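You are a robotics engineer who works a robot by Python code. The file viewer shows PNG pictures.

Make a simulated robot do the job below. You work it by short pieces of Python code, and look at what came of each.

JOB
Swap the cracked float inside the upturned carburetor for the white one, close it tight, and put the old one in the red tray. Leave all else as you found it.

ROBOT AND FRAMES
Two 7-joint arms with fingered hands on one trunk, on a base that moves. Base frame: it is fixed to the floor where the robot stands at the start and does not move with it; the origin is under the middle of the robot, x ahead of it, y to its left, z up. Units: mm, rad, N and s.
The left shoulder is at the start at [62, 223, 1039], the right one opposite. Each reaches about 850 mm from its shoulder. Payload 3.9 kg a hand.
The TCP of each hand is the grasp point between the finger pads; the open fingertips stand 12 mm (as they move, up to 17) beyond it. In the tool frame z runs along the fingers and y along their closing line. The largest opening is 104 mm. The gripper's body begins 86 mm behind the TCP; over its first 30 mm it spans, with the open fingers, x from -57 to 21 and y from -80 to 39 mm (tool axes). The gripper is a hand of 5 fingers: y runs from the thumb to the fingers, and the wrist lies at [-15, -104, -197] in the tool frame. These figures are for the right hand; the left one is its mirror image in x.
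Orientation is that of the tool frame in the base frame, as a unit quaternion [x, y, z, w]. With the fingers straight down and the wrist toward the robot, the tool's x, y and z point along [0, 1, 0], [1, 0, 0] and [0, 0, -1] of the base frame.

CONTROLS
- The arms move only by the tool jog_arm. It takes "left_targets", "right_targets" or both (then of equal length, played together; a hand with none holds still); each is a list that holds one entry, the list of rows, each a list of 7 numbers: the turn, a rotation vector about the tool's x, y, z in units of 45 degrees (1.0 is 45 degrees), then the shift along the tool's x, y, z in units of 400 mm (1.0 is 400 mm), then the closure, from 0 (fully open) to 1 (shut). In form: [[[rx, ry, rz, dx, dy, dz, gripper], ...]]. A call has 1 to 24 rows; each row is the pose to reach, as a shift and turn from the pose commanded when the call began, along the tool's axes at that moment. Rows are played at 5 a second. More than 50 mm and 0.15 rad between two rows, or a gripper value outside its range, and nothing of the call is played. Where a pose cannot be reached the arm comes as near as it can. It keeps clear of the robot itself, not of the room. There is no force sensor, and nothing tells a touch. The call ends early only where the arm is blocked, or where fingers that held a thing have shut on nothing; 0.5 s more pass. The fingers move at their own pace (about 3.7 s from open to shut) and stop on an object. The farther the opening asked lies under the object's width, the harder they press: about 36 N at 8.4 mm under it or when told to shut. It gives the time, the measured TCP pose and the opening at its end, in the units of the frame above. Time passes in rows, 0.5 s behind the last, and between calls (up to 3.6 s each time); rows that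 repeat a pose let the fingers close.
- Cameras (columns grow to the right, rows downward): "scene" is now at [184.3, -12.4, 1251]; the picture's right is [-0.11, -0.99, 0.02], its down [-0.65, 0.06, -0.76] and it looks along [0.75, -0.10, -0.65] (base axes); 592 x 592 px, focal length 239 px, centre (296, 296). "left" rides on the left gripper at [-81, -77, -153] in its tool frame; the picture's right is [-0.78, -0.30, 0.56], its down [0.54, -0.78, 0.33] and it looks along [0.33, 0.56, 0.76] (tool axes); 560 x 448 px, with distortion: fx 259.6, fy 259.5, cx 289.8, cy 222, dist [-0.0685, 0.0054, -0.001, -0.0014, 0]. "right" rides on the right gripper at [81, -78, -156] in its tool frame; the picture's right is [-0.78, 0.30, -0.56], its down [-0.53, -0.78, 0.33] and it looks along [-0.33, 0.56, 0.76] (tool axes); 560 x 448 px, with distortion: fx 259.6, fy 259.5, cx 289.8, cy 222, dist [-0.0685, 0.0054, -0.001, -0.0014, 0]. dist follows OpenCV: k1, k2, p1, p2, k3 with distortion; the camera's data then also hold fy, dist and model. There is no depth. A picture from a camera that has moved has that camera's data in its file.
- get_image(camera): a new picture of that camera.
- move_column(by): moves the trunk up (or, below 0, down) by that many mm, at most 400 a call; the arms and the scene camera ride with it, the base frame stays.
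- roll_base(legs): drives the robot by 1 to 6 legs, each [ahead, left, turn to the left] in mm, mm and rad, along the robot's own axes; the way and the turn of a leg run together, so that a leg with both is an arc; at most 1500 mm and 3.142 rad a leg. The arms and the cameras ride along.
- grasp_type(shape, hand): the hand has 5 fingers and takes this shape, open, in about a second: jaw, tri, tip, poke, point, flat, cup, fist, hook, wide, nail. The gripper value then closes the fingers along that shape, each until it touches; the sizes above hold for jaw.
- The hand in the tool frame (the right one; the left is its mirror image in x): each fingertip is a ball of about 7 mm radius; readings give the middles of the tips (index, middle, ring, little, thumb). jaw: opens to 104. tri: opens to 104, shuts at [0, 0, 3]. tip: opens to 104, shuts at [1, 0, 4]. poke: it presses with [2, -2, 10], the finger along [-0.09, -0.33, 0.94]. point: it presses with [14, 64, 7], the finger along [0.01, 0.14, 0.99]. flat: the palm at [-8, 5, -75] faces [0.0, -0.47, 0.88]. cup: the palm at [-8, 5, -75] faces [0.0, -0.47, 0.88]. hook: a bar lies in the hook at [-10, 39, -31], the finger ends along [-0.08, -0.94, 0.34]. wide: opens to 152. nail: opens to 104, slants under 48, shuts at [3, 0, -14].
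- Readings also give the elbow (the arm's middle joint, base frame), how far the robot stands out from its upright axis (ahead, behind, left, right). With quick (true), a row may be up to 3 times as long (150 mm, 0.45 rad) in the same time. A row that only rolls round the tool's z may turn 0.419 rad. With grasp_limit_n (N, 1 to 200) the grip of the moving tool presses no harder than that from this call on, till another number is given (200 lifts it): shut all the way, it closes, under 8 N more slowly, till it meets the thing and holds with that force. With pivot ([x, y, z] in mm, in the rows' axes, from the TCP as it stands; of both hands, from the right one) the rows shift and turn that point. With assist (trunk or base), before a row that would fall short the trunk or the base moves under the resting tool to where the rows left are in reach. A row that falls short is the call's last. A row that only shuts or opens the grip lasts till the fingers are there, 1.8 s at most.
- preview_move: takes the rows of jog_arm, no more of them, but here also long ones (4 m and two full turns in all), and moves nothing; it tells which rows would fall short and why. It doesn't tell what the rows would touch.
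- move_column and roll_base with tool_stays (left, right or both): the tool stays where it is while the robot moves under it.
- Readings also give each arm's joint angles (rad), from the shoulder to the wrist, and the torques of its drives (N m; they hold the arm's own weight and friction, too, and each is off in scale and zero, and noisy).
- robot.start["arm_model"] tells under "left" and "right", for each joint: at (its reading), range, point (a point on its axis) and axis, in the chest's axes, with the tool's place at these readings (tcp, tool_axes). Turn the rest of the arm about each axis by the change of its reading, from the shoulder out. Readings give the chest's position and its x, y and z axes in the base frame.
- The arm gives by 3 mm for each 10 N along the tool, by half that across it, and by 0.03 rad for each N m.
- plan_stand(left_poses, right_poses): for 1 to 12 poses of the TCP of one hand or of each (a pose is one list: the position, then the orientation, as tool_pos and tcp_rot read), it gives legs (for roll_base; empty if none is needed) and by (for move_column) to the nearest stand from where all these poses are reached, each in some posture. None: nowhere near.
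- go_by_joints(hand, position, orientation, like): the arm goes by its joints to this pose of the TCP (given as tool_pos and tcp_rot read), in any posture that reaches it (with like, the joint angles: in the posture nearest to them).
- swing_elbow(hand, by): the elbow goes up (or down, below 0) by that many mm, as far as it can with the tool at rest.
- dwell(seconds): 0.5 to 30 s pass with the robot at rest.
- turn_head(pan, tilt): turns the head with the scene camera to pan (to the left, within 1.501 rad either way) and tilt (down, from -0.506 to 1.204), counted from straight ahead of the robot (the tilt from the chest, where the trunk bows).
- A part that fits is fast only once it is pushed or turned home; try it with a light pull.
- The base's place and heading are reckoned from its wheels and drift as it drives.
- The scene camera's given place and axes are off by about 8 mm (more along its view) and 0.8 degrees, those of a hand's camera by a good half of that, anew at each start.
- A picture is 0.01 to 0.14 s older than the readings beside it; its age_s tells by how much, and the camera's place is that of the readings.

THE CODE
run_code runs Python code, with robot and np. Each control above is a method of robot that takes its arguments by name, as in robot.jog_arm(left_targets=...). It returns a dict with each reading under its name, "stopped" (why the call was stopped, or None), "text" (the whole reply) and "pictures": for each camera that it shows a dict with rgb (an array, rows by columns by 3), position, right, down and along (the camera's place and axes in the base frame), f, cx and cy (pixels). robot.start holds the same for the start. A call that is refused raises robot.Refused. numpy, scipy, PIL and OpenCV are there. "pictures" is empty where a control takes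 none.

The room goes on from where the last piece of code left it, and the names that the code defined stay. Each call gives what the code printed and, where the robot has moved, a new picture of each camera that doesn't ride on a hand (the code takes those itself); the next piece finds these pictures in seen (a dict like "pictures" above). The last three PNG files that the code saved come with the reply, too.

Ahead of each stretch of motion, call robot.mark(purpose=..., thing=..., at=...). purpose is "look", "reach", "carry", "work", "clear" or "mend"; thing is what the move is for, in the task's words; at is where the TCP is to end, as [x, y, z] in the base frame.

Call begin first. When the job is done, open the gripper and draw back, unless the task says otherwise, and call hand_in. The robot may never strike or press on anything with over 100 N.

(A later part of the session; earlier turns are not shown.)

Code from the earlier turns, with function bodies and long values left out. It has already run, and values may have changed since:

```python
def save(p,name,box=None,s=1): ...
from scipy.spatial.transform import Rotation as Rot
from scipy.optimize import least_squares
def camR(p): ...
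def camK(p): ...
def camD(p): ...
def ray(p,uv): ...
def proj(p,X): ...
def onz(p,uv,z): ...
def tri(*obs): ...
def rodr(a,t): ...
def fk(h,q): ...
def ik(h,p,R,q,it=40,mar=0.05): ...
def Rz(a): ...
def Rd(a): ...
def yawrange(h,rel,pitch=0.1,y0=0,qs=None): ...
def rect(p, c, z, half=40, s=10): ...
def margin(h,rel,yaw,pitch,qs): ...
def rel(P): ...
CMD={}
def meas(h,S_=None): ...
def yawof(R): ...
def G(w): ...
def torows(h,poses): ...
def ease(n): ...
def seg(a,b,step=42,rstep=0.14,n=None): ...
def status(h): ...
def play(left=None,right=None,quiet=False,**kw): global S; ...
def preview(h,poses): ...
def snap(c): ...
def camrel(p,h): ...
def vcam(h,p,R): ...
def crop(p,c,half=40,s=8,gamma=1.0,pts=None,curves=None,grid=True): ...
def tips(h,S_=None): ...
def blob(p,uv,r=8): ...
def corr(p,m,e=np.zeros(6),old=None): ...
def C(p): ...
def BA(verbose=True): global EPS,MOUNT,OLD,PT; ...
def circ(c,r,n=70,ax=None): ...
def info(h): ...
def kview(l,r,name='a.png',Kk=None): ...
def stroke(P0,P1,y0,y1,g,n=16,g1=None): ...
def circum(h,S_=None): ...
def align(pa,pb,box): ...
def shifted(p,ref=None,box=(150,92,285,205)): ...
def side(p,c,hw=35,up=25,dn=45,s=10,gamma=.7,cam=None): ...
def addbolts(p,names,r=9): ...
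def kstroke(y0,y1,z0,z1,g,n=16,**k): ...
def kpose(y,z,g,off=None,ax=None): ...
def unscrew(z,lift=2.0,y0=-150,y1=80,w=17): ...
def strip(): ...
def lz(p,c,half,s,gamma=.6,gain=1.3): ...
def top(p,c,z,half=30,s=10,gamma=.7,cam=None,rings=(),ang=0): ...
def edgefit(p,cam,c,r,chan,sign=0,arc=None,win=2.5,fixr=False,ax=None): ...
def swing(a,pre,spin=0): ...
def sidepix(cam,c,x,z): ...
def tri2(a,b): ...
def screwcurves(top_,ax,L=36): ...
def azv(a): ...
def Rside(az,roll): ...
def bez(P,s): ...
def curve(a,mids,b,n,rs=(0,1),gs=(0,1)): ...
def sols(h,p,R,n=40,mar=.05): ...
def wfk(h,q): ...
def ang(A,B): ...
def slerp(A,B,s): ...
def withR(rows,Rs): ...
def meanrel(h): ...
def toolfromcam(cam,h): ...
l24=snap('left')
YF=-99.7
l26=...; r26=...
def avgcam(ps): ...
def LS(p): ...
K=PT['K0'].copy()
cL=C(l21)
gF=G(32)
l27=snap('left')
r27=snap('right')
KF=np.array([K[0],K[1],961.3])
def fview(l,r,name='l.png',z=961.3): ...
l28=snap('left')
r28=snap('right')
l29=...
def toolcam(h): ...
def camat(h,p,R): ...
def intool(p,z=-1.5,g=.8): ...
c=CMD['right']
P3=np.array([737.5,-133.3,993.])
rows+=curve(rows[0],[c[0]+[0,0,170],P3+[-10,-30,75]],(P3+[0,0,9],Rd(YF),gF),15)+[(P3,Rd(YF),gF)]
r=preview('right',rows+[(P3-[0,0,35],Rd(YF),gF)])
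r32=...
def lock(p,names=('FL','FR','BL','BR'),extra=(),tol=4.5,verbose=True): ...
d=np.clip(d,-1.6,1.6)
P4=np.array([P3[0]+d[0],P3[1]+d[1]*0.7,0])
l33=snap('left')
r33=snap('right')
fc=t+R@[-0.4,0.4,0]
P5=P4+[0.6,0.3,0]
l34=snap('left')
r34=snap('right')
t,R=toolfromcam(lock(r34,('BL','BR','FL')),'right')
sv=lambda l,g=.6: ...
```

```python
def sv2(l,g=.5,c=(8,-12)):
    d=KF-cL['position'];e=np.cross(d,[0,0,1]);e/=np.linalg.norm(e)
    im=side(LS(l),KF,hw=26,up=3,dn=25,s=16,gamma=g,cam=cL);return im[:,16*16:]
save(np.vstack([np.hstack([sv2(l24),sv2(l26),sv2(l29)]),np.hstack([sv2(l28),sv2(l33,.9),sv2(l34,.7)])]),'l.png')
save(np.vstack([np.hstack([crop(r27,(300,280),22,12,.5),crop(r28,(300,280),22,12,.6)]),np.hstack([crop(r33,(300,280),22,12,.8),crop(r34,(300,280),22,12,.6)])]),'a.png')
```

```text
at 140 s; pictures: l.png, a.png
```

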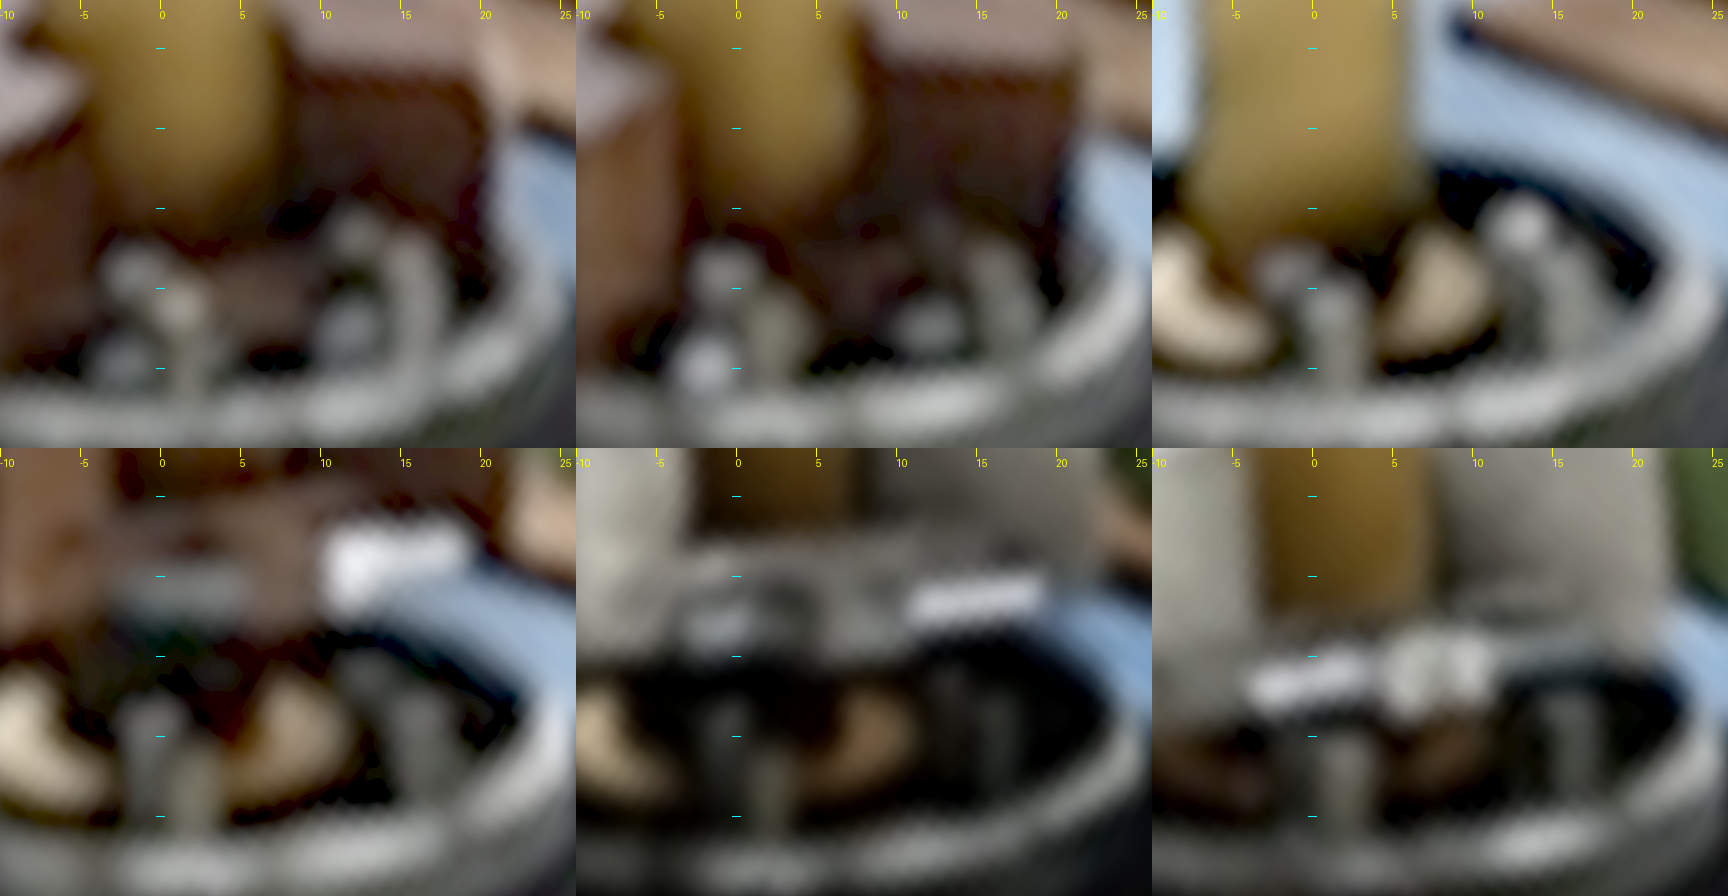

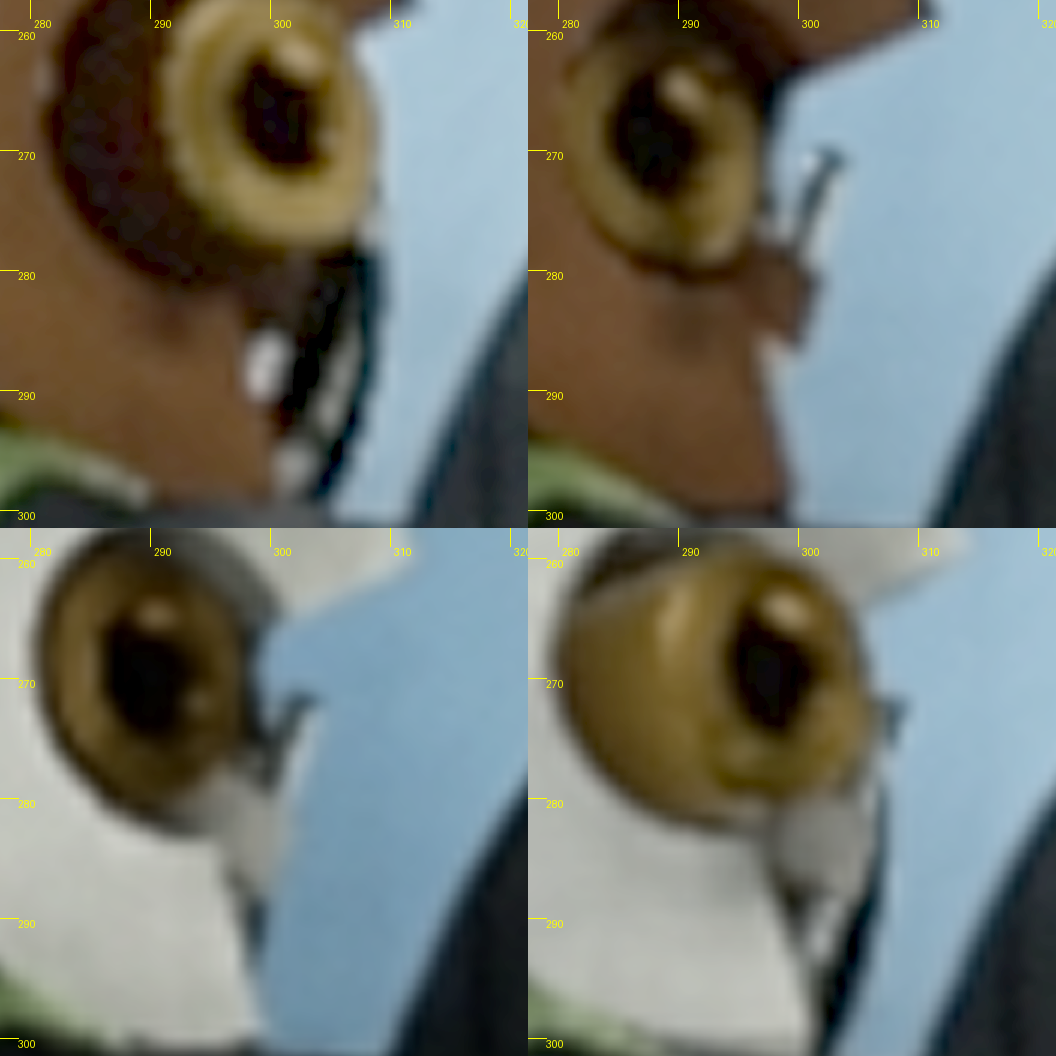

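```python
eF=azv(170.3);eR=azv(-99.7)
def carb(X):d=np.array(X)-K;return np.array([d@eF,d@eR,X[2]]).round(1)
LK={id(p):lock(p,('BL','BR','FL'),verbose=False) for p in(r26,r27,r28,r33,r34)}
for n,p,a,b in[('old lifted pinR',r28,(19.2,-3.2),(302.3,270.5)),('33 pinR',r33,(19,-5.9),(302.7,271.5)),('34 pinR',r34,(18.6,-9.2),(308.3,272.3)),('34 pinL',r34,(-3.9,-12.3),(301,296.5)),('rear prong L',r27,(-1.3,-13.8),(299.5,288.2)),
  ('post27',r27,(-.4,11.2),(301,267)),('post28',r28,(-.4,11.2),(288.3,268.8)),('post33',r33,(-.4,11.2),(289.7,269.8)),('post34',r34,(-.4,11.2),(297.8,269))]:
    X,e=tri((cL,sidepix(cL,KF,*a)),(LK[id(p)],b));print(n,carb(X),e)
for z in(949,950,951,952):print(z,[carb(onz(cL,sidepix(cL,KF,*a),z)) for a in[(-1.3,-13.8),(1.5,-15.7),(12.8,-11.2),(16,-13)]])
```

```text
old lifted pinR [ 17.6  11.5 961.2] [0.7, 0.7]
33 pinR [ 18.1  11.5 959.1] [0.2, 0.2]
34 pinR [ 18.5  10.9 956.2] [0.1, 0.1]
34 pinL [ 17.3 -11.  956.9] [1.3, 1.3]
rear prong L [ 14.3  -7.  953.9] [1.2, 1.2]
post27 [ -0.1  -0.3 972.5] [0.1, 0.1]
post28 [ -0.7  -0.  972.4] [0.1, 0.1]
post33 [ -0.3  -0.2 972.5] [0.1, 0.1]
post34 [ -0.3  -0.2 972.5] [0.1, 0.1]
949 [array([  3.2,  -3. , 949. ]), array([  9.1,  -2.7, 949. ]), array([  2.7,  13. , 949. ]), array([  8.6,  13.5, 949. ])]
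950 [array([  5.8,  -4.1, 950. ]), array([ 11.5,  -3.9, 950. ]), array([  5.2,  11.7, 950. ]), array([ 11.1,  12.2, 950. ])]
951 [array([  8.3,  -5.3, 951. ]), array([ 14. ,  -5.1, 951. ]), array([  7.8,  10.4, 951. ]), array([ 13.5,  10.8, 951. ])]
952 [array([ 10.8,  -6.5, 952. ]), array([ 16.5,  -6.2, 952. ]), array([ 10.3,   9. , 952. ]), array([ 16. ,   9.5, 952. ])]
at 140 s; pictures: none, as the robot has not moved
```

```python
PC=np.array([K[0],K[1],0])-0.3*eF-0.2*eR
def W(f,r,z):return PC+f*eF+r*eR+[0,0,z]
def line(a,b,n=12):return np.linspace(a,b,n)
def forks(F0=17.8,zt=954.5,hs=1.8,th=2.5,R0_=7.8,wr=1.3):
    out=[]
    for s in(-1,1):
        for f0,f1 in((F0-hs-th,F0-hs),(F0+hs,F0+hs+th)):
            c=[W(f0,s*R0_-wr,zt),W(f1,s*R0_-wr,zt),W(f1,s*R0_+wr,zt),W(f0,s*R0_+wr,zt)]
            out+=[line(c[i],c[(i+1)%4],6) for i in range(4)]
    return np.vstack(out)
fk_=forks();pin34=line(W(17.6,-11,956.3),W(18.8,11,956.3),30)
def ov(p,cam,c,g,cs,half=16,s=17):return crop(p,c,half,s,g,curves=[proj(cam,x) for x in cs])
c0_=proj(cL,W(18,0,953))[0]
save(np.vstack([np.hstack([ov(LS(l24),cL,c0_,.5,[fk_]),ov(LS(l29),cL,c0_,.5,[fk_]),ov(LS(l34),cL,c0_,.6,[fk_,pin34])]),
 np.hstack([ov(p,LK[id(p)],proj(LK[id(p)],W(18,0,954))[0],.5,[fk_]+([pin34] if p is r34 else [])) for p in(r26,r27,r34)])]),'a.png')
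```

```text
at 140 s; pictures: a.png
```

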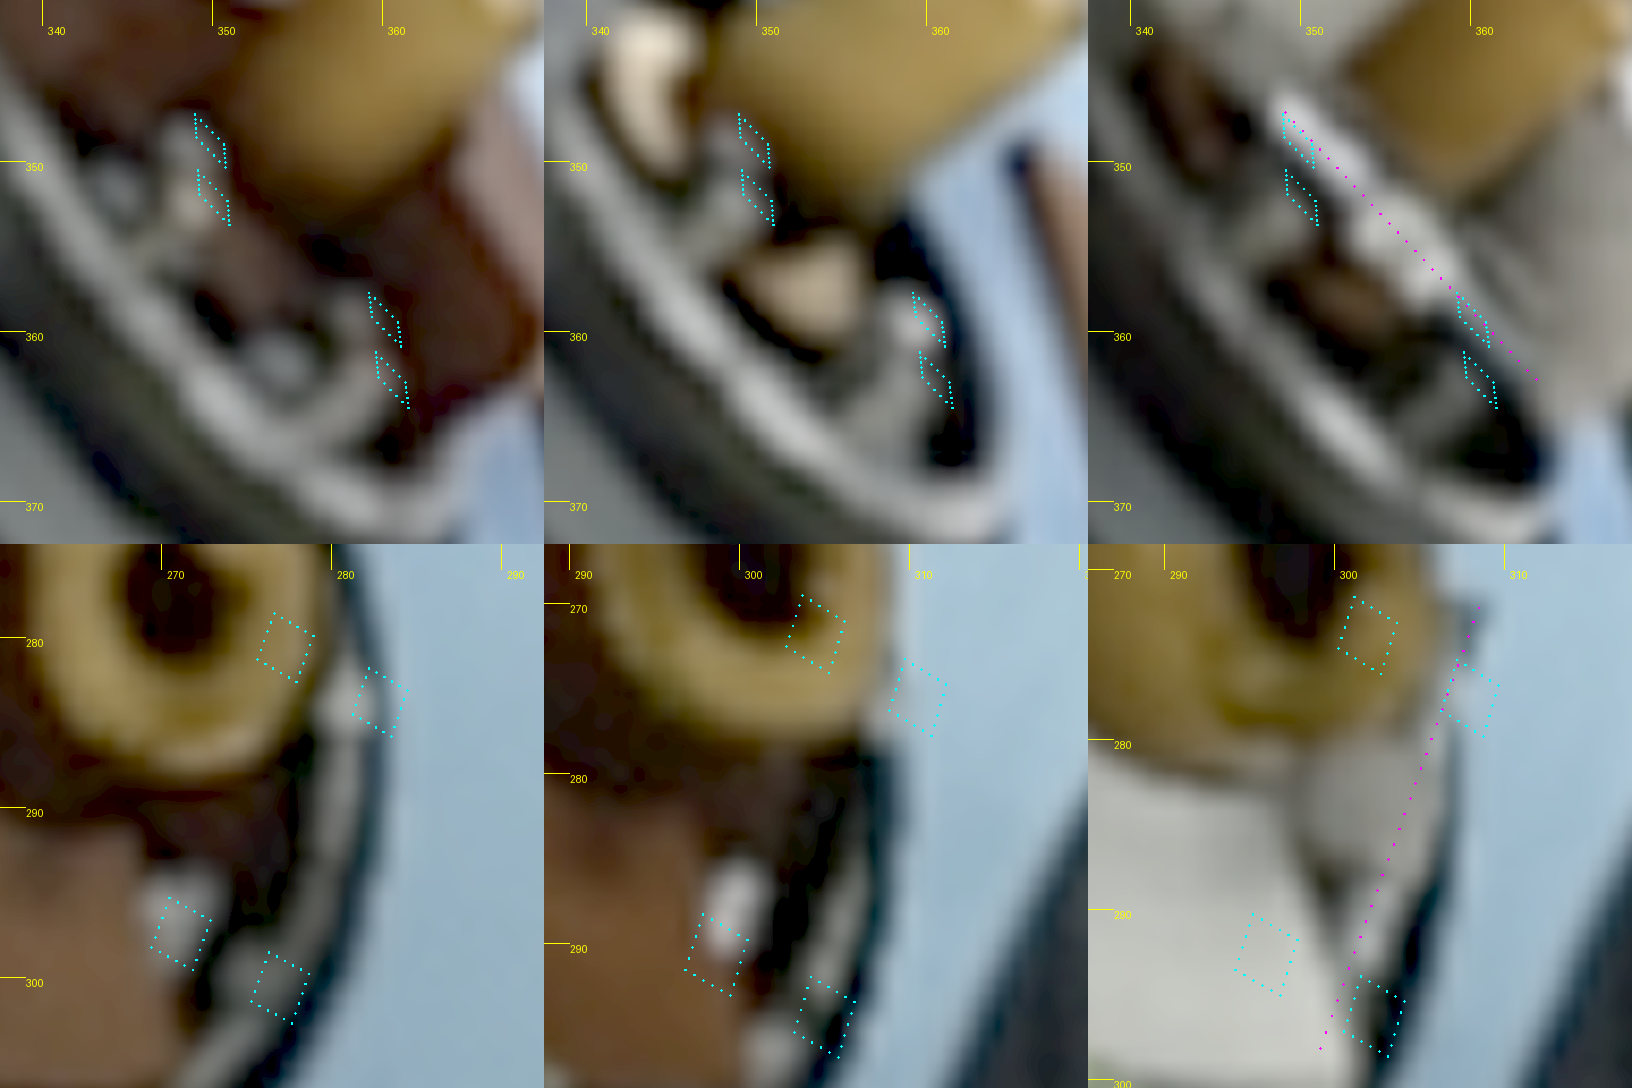

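```python
def linefit(obs):
    def f(x):
        r=[]
        for cam,uv in obs:
            a,b=proj(cam,[W(x[0],-10,x[1]),W(x[0],10,x[1])]);d=(b-a)/np.linalg.norm(b-a);w=np.array(uv)-a;r.append(d[0]*w[1]-d[1]*w[0])
        return r
    s=least_squares(f,[18,950]);return s.x.round(1),s.fun.round(1)
sp=lambda x,z:(cL,sidepix(cL,KF,x,z))
print('seated26',linefit([sp(-2,-20),sp(12,-17.4),(LK[id(r26)],(272,294.5))]))
print('gripped27',linefit([sp(-1.5,-18.3),sp(18,-15.3),(LK[id(r27)],(299.5,288.2))]))
print('front prongs',linefit([sp(1.5,-15.2),sp(16,-12.5),(LK[id(r27)],(301.8,296.2)),(LK[id(r26)],(274.7,300)),(LK[id(r26)],(281,284))]))
print('rear prongs',linefit([sp(-1.3,-13.2),sp(12.8,-10.6),(LK[id(r26)],(270.3,297))]))
print('now',linefit([sp(-1.3,-12),sp(15,-9.5),(LK[id(r34)],(301.8,292)),(LK[id(r34)],(307.8,274))]))
print('corner R 34',carb(tri(sp(20.3,6.2),(LK[id(r34)],(314.3,258.8)))[0]),'27',carb(tri(sp(21.5,-0.3),(LK[id(r27)],(312.3,257.5)))[0]))
for p,z in((r26,961.3),(r27,962),(r33,972.8)):
    cc,r_,e=edgefit(p,LK[id(p)],[K[0],K[1],z],9.5,[.5,.4,.1],1,arc=[(-70,100)]);print(carb(cc),r_,e)
fk_=forks(16.6,953.3)
pin=lambda F,z:line(W(F,-11,z),W(F,11,z),30)
save(np.vstack([np.hstack([ov(LS(l26),cL,c0_,.5,[fk_,pin(17,947.5)]),ov(LS(l27),cL,c0_,.5,[fk_,pin(17,947.5)]),ov(LS(l34),cL,c0_,.6,[fk_,pin34])]),
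 np.hstack([ov(p,LK[id(p)],proj(LK[id(p)],W(18,0,954))[0],.5,[fk_]+([pin34] if p is r34 else [pin(17,947.5)])) for p in(r26,r27,r34)])]),'a.png')
```

```text
seated26 (array([ 17.3, 948.8]), array([ 0., -0., -0.]))
gripped27 (array([ 17.5, 950.1]), array([-0.2,  0.2,  0. ]))
front prongs (array([ 19.3, 953.6]), array([ 0.1, -0.1, -0.1, -0.2,  0.4]))
rear prongs (array([ 14.2, 953.9]), array([ 0.1, -0.1, -0. ]))
now (array([ 18.3, 956.4]), array([-0.1,  0.1, -0.2,  0.3]))
corner R 34 [ 12.4  16.3 968.7] 27 [ 12.7  17.4 962.2]
[  0.4   0.2 961.3] 9.752552927661633 0.09806832680877293
[ -0.2   1.1 962. ] 9.616470199352129 0.08190639884850553
[  1.    0.8 972.8] 9.429666921939488 0.08611668731731
at 140 s; pictures: a.png
```

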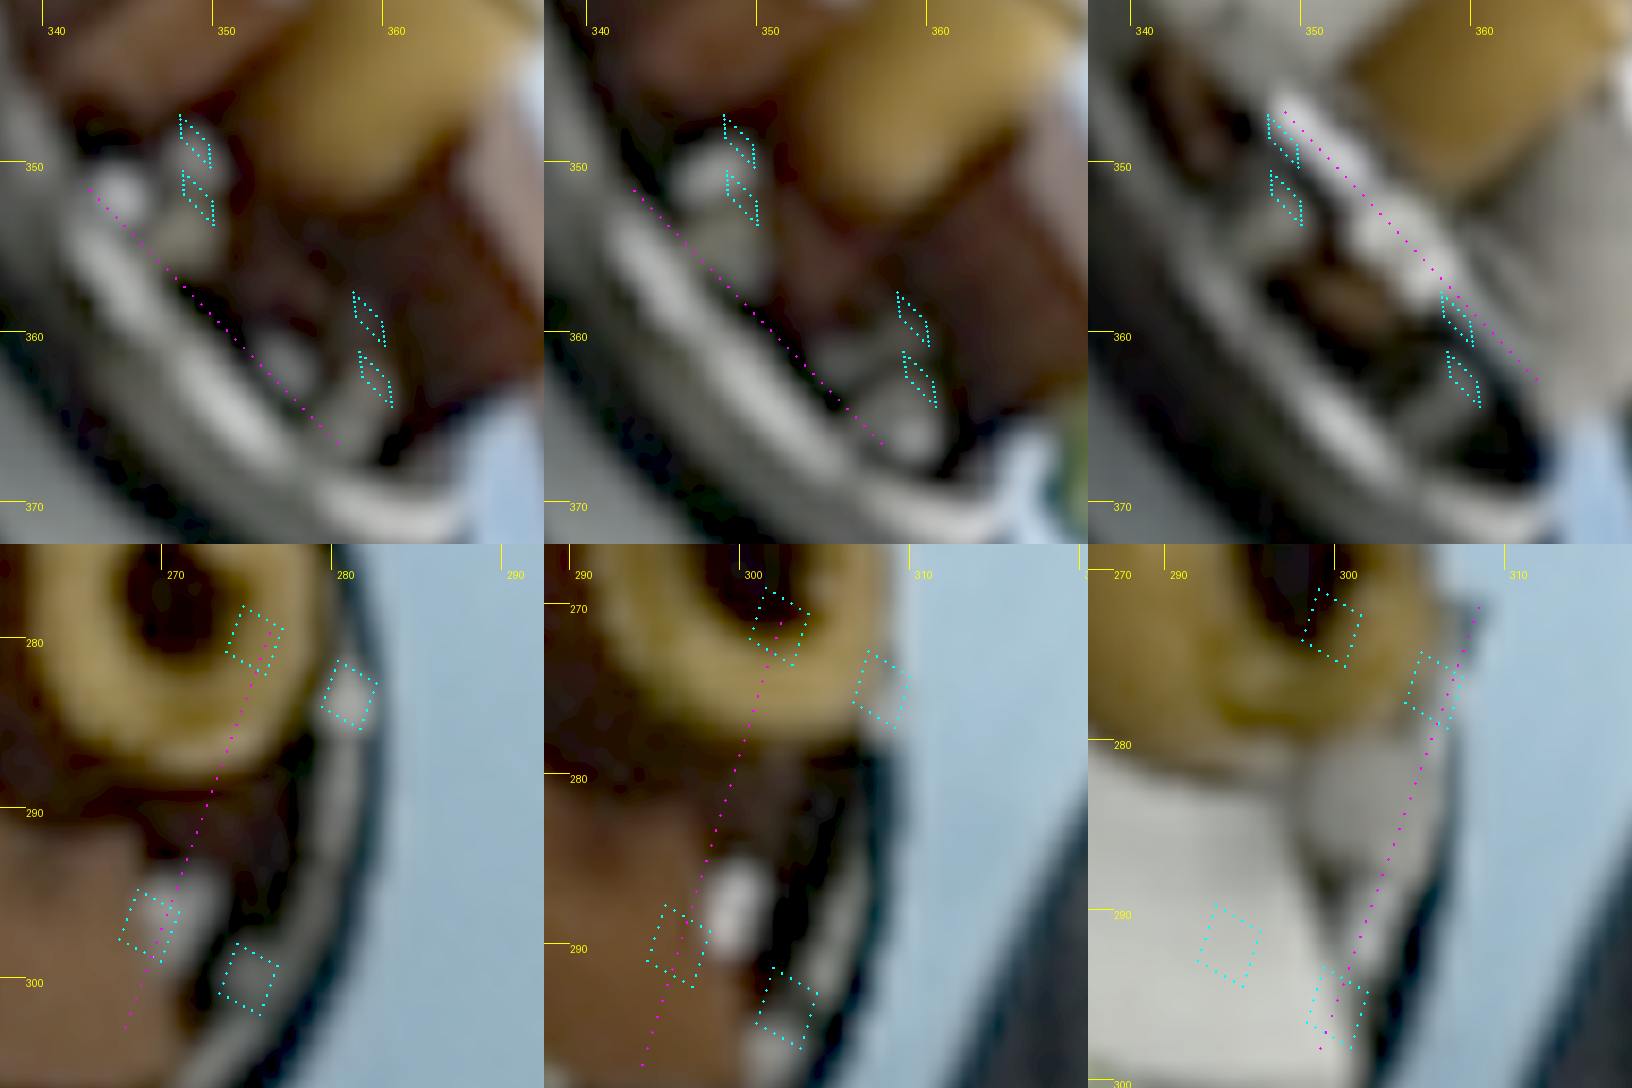

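```python
robot.mark(purpose='work',thing='white float (seat its pin in the forks)',at=[738,-133,960])
P6=P5-1.3*eF-0.7*eR
play(right=[(P5+[0,0,961],Rd(YF),gF),((P5+P6)/2+[0,0,962.6],Rd(YF),gF),(P6+[0,0,962.6],Rd(YF),gF)]);info('right')
l35=snap('left');r35=snap('right');LK[id(r35)]=lock(r35,('BL','BR','FL'));print(toolfromcam(LK[id(r35)],'right')[0])
fk_=forks(16.8,953.6,1.5,2.3)
def pv(l,r,F=16.8,z=955):
    save(np.hstack([ov(LS(l),cL,c0_,.6,[fk_,pin(F,z)]),ov(r,LK[id(r)],proj(LK[id(r)],W(18,0,954))[0],.55,[fk_,pin(F,z)])]),'a.png');save(np.hstack([sv(l26),sv(l)]),'l.png')
pv(l35,r35)
```

```text
right t 141.2 pos [ 736.6 -133.8  964.5] err [-1.3 -0.3  1.9] yaw -99.8 rerr [-0.02 -0.23 -0.06] w 35.3 stopped None
[[9.1, 25.2, 4.2], [-8.3, 26.2, 3.1]] [0.6, -27.5, 2.7] [1.815, -0.024, -2.002, 1.353, -1.475, 1.81, -0.363] [13.68, 0.41, 3.68, -1.33, 0.96, 0.62, -0.21]
lock 3 [-0.3 -0.4 -0.3  1.   0.5 -1. ]
[ 736.928 -133.854  964.819]
at 141 s; pictures: scene, a.png, l.png
```

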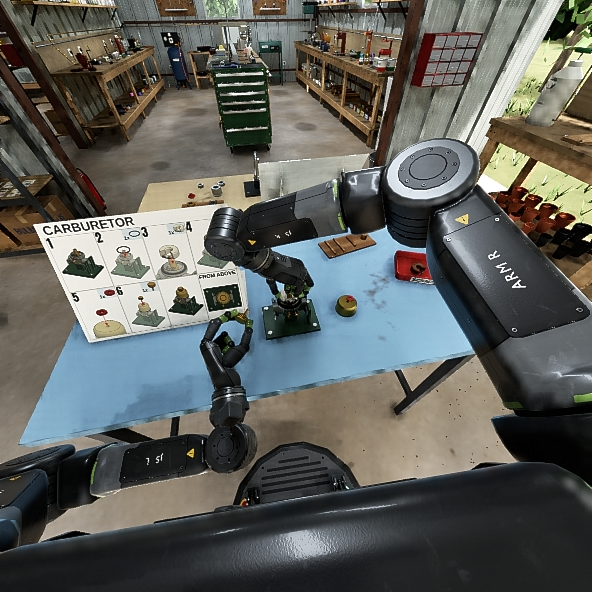

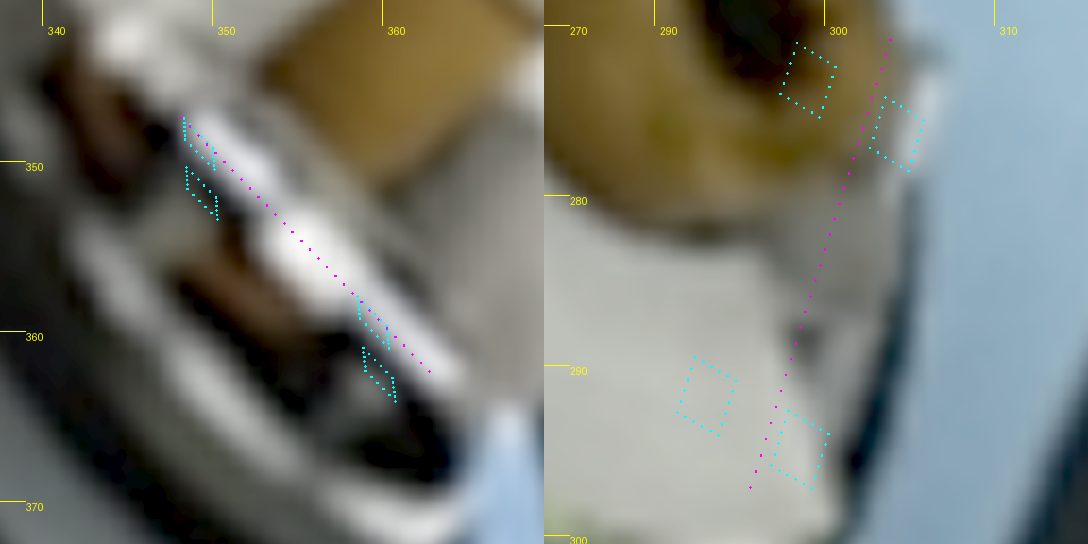

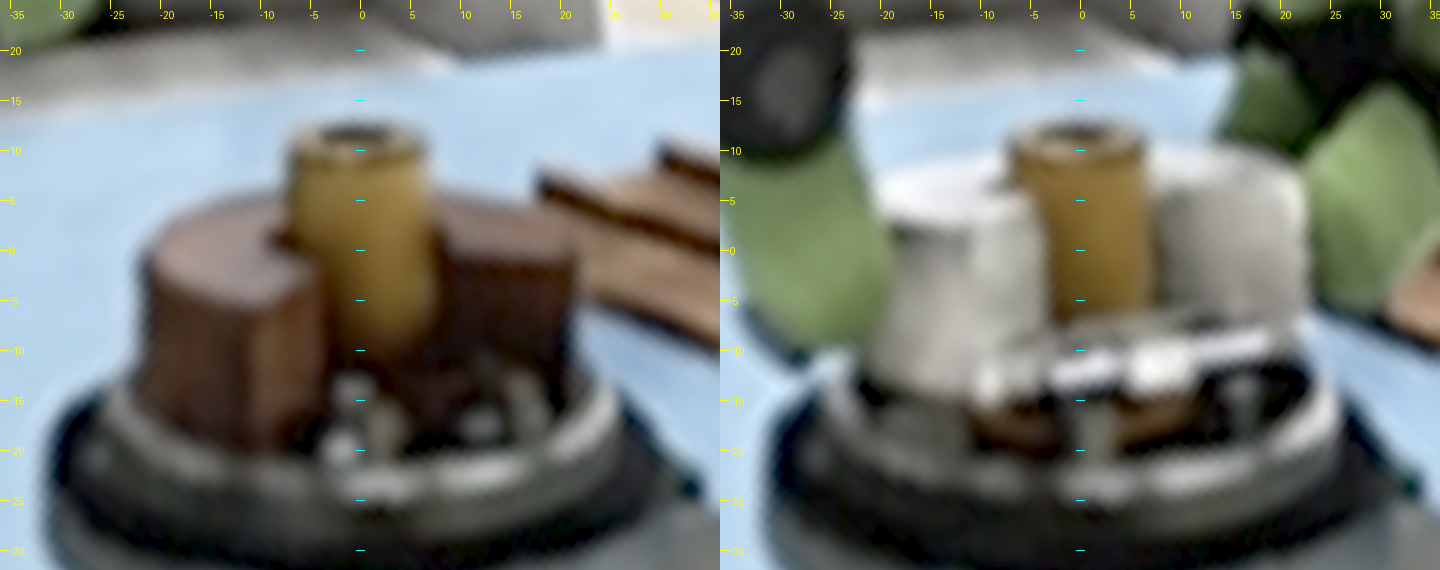

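```python
print('now',linefit([sp(-1,-12.2),sp(15,-9.5),(LK[id(r35)],(300.5,291)),(LK[id(r35)],(305.8,275))]))
P7=P6-1.6*eF-0.3*eR
play(right=[(P6+[0,0,964.3],Rd(YF),gF),(P7+[0,0,964.6],Rd(YF),gF)]);info('right')
l36=snap('left');r36=snap('right');LK[id(r36)]=lock(r36,('BL','BR','FL'));print(toolfromcam(LK[id(r36)],'right')[0])
pv(l36,r36,16.8,956.5)
```

```text
now (array([ 18.5, 956.4]), array([ 0. , -0. , -0.2,  0.2]))
right t 142.2 pos [ 738.3 -132.7  965.8] err [-1.2  0.8  1.2] yaw -99.6 rerr [0.   0.   0.06] w 36.5 stopped None
[[9.4, 26.5, 4.1], [-9.2, 26.7, 4.3]] [-0.4, -25.6, 3.0] [1.815, -0.028, -2.002, 1.342, -1.473, 1.812, -0.372] [16.46, 1.2, 4.4, -2.76, -0.21, 0.46, -0.13]
lock 3 [-0.4 -0.2  0.4  1.1  0.5 -1. ]
[ 737.829 -133.272  965.902]
at 142 s; pictures: scene, a.png, l.png
```

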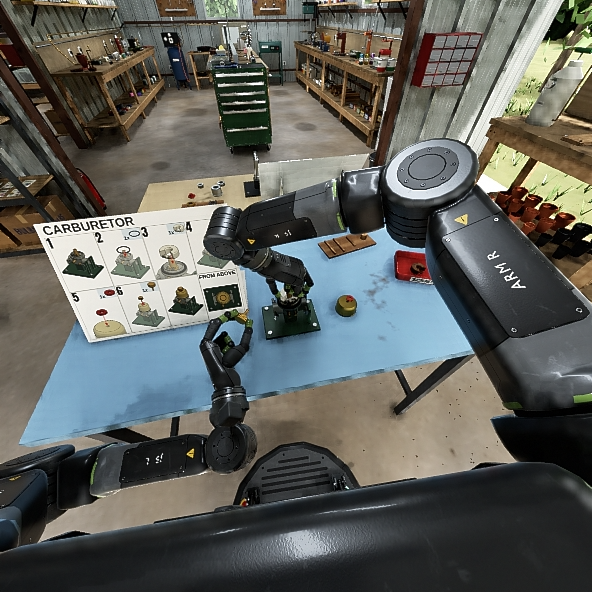

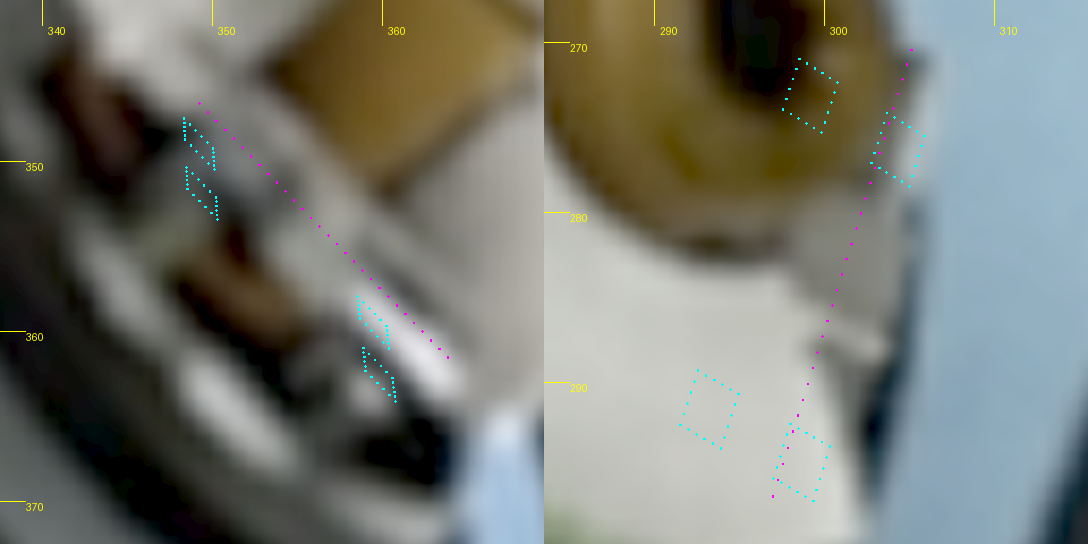

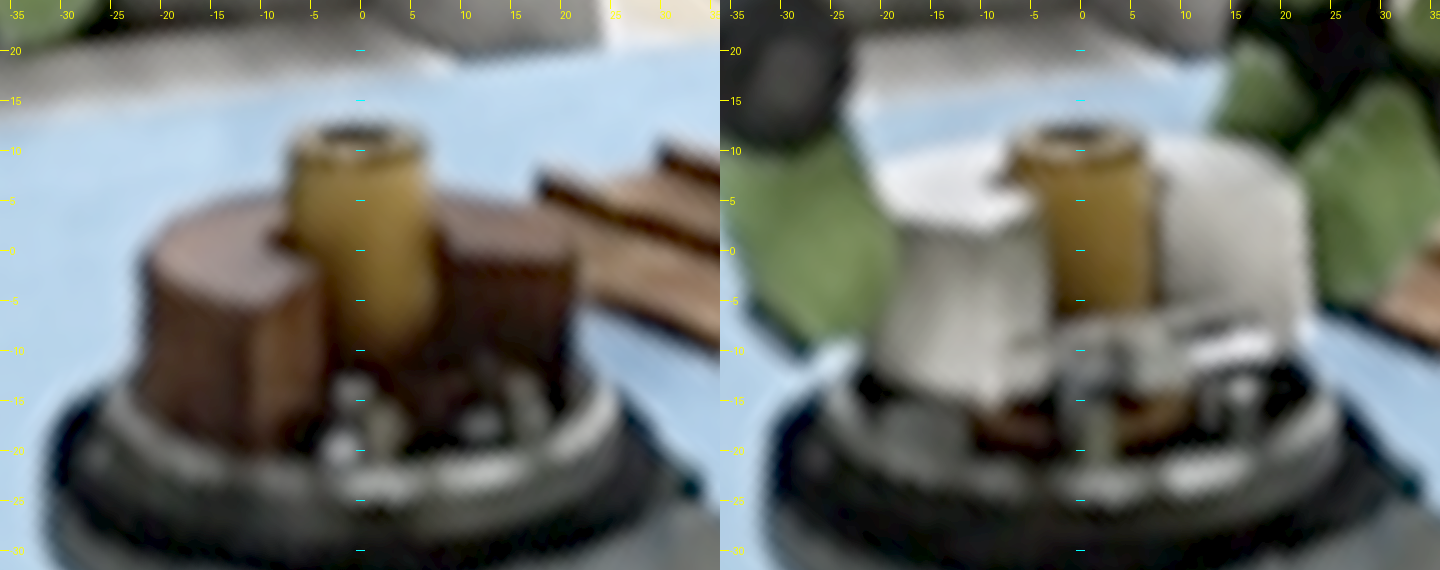

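```python
P8=P7-0.5*eF
play(right=[(P8+[0,0,966.8],Rd(YF),gF)]);info('right')
l37=snap('left');r37=snap('right');LK[id(r37)]=lock(r37,('BL','BR','FL'));t=toolfromcam(LK[id(r37)],'right')[0];print(t)
cc,r_,e=edgefit(r37,LK[id(r37)],[K[0],K[1],t[2]+1.2],9.5,[.5,.4,.1],1,arc=[(-70,100)]);print(carb(cc),r_,e)
pv(l37,r37,16.8,956.5)
```

```text
right t 142.9 pos [ 739.1 -134.2  966.9] err [-0.9 -0.7  0.1] yaw -99.6 rerr [ 0.11 -0.01  0.07] w 35.5 stopped None
[[9.4, 26.5, 4.1], [-9.2, 26.7, 4.3]] [-0.4, -25.6, 3.0] [1.819, -0.024, -2.0, 1.346, -1.473, 1.812, -0.374] [17.99, 1.89, 4.62, -3.15, -0.39, 0.72, 0.0]
lock 3 [ 0.   0.5 -0.1  0.8  1.  -1.5]
[ 738.736 -134.572  966.834]
[ -0.5   1.3 968. ] 9.432941395985646 0.02584558088671789
at 143 s; pictures: scene, a.png, l.png
```

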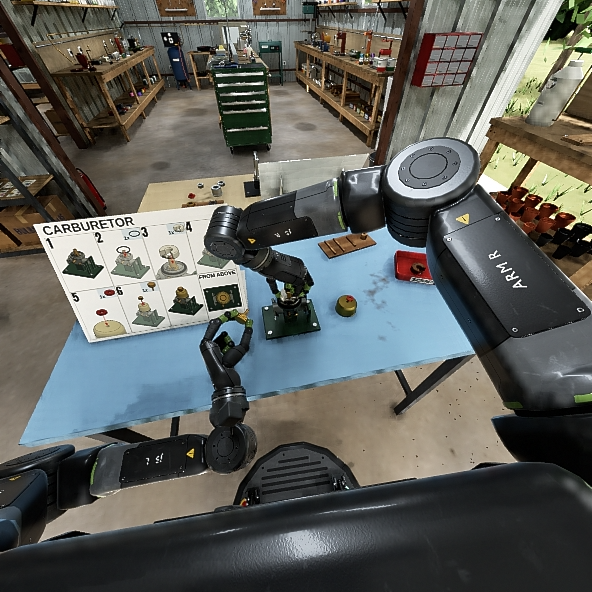

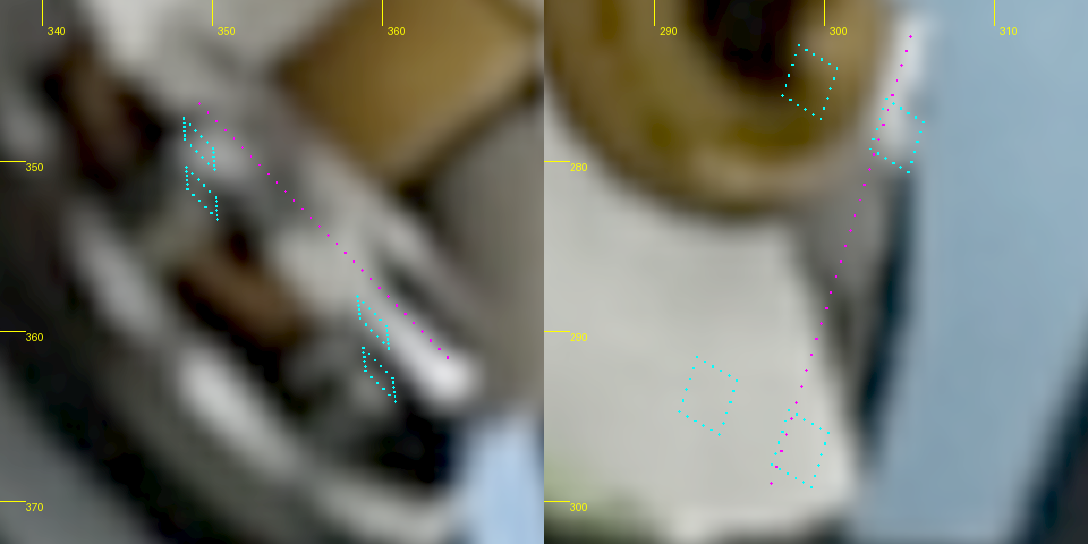

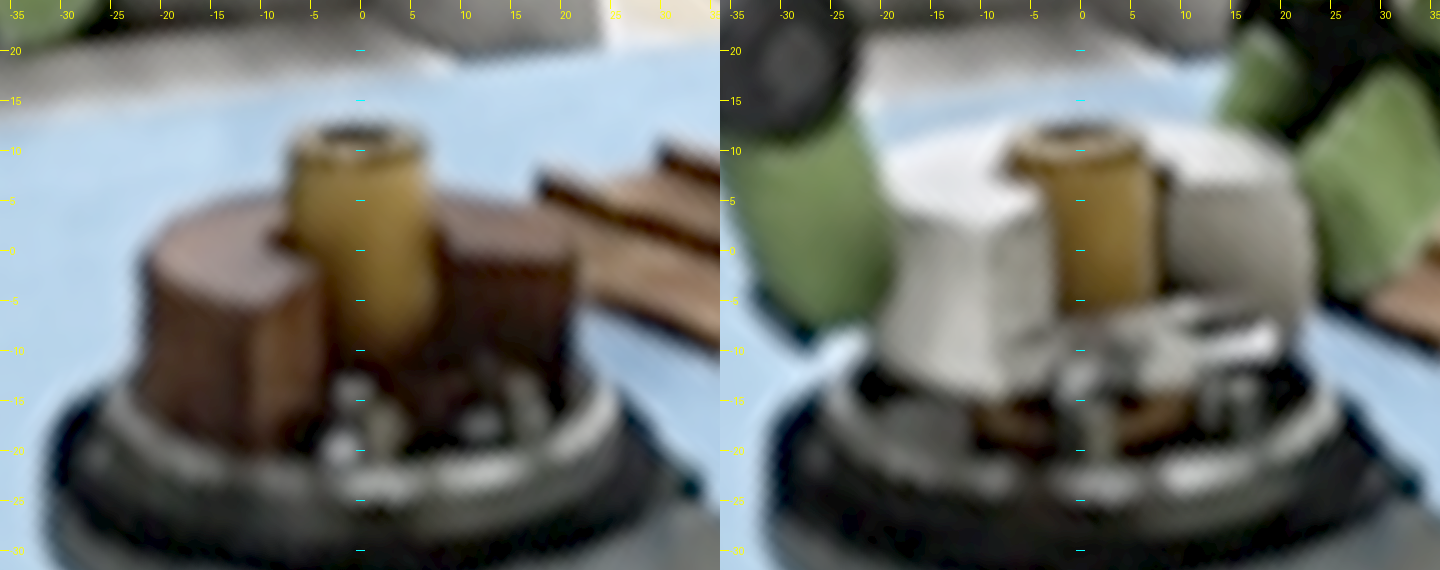

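```python
P9=P8+0.4*eF-0.5*eR
play(right=[(P9+[0,0,z],Rd(YF),gF) for z in(965.3,963.8,962.3)]);info('right')
l38=snap('left');r38=snap('right');LK[id(r38)]=lock(r38,('BL','BR','FL'));t=toolfromcam(LK[id(r38)],'right')[0];print(t)
pv(l38,r38,16.8,952)
```

```text
right t 144.1 pos [ 738.4 -132.   963. ] err [-1.3  1.   0.7] yaw -99.6 rerr [ 0.11 -0.01  0.07] w 35.6 stopped None
[[9.4, 26.5, 4.1], [-8.2, 25.6, 4.1]] [0.9, -26.2, 3.3] [1.812, -0.03, -2.004, 1.342, -1.477, 1.808, -0.37] [17.4, 1.34, 5.0, -3.1, -0.24, 0.75, -0.05]
lock 3 [-0.5  0.2  1.5  0.1  0.3 -0.9]
[ 738.232 -133.054  963.079]
at 144 s; pictures: scene, a.png, l.png
```

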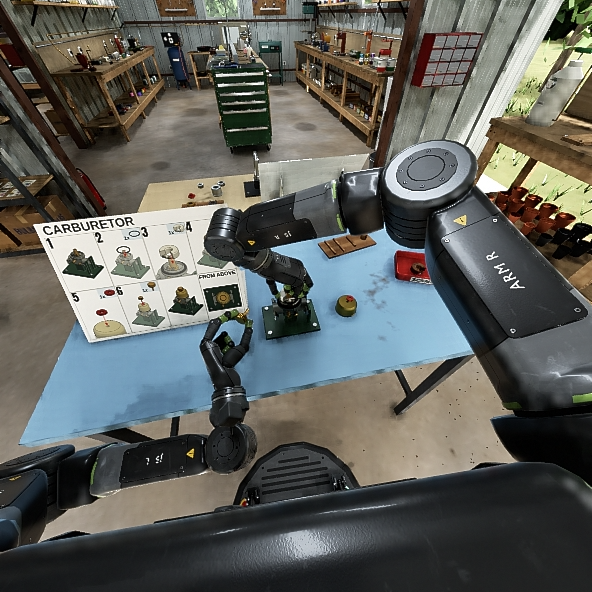

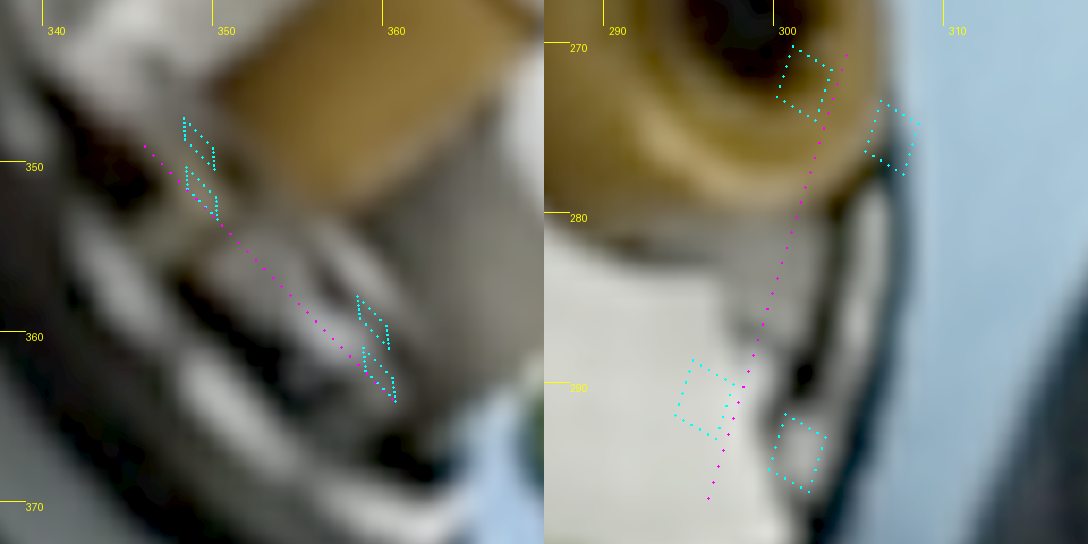

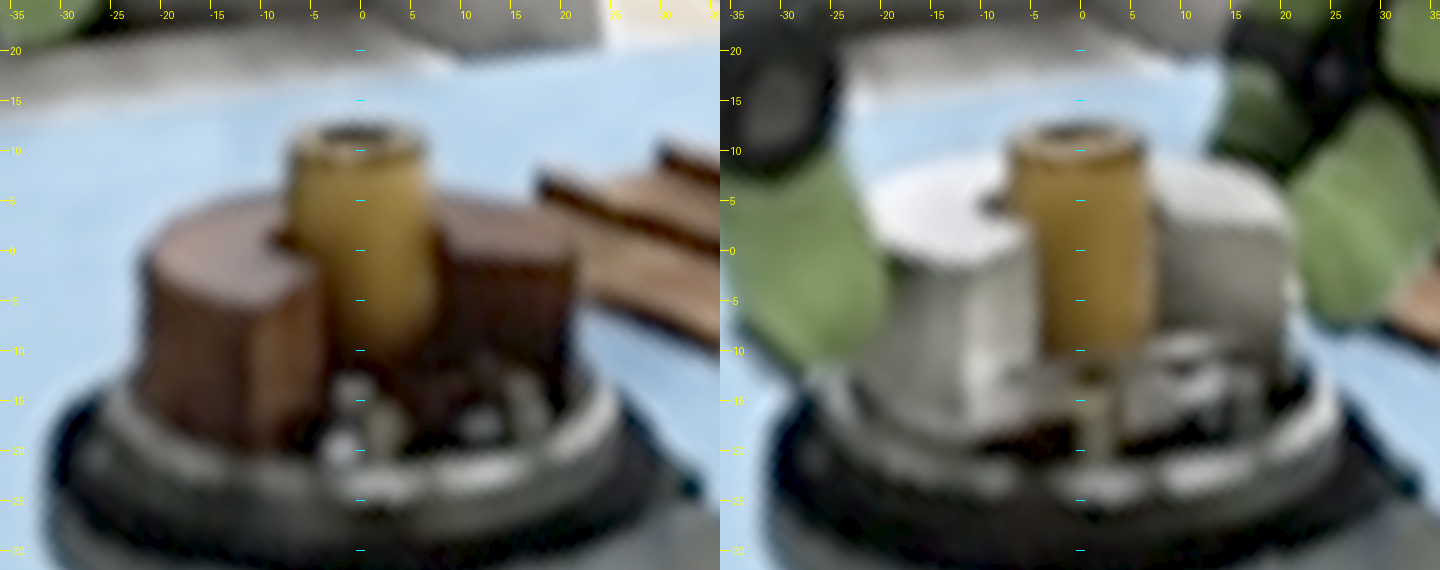

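```python
P10=P9+0.5*eF
play(right=[(P10+[0,0,z],Rd(YF),gF) for z in(960.5,958.7,957.2)]);info('right')
l39=snap('left');r39=snap('right');LK[id(r39)]=lock(r39,('BL','BR','FL'));t=toolfromcam(LK[id(r39)],'right')[0];print(t)
pv(l39,r39,17,948.5)
```

```text
right t 144.8 pos [ 738.1 -132.   959.7] err [-1.1  0.9  2.5] yaw -99.6 rerr [-0.01 -0.11  0.07] w 36.0 stopped None
[[9.4, 26.5, 4.1], [-9.0, 26.2, 4.3]] [0.9, -26.2, 3.3] [1.805, -0.031, -2.007, 1.342, -1.482, 1.803, -0.367] [15.36, 1.34, 3.63, -2.9, -0.14, 0.29, -0.05]
lock 3 [-0.2 -0.5  0.3  0.7  0.2 -0.7]
[ 738.164 -132.74   959.771]
at 145 s; pictures: scene, a.png, l.png
```

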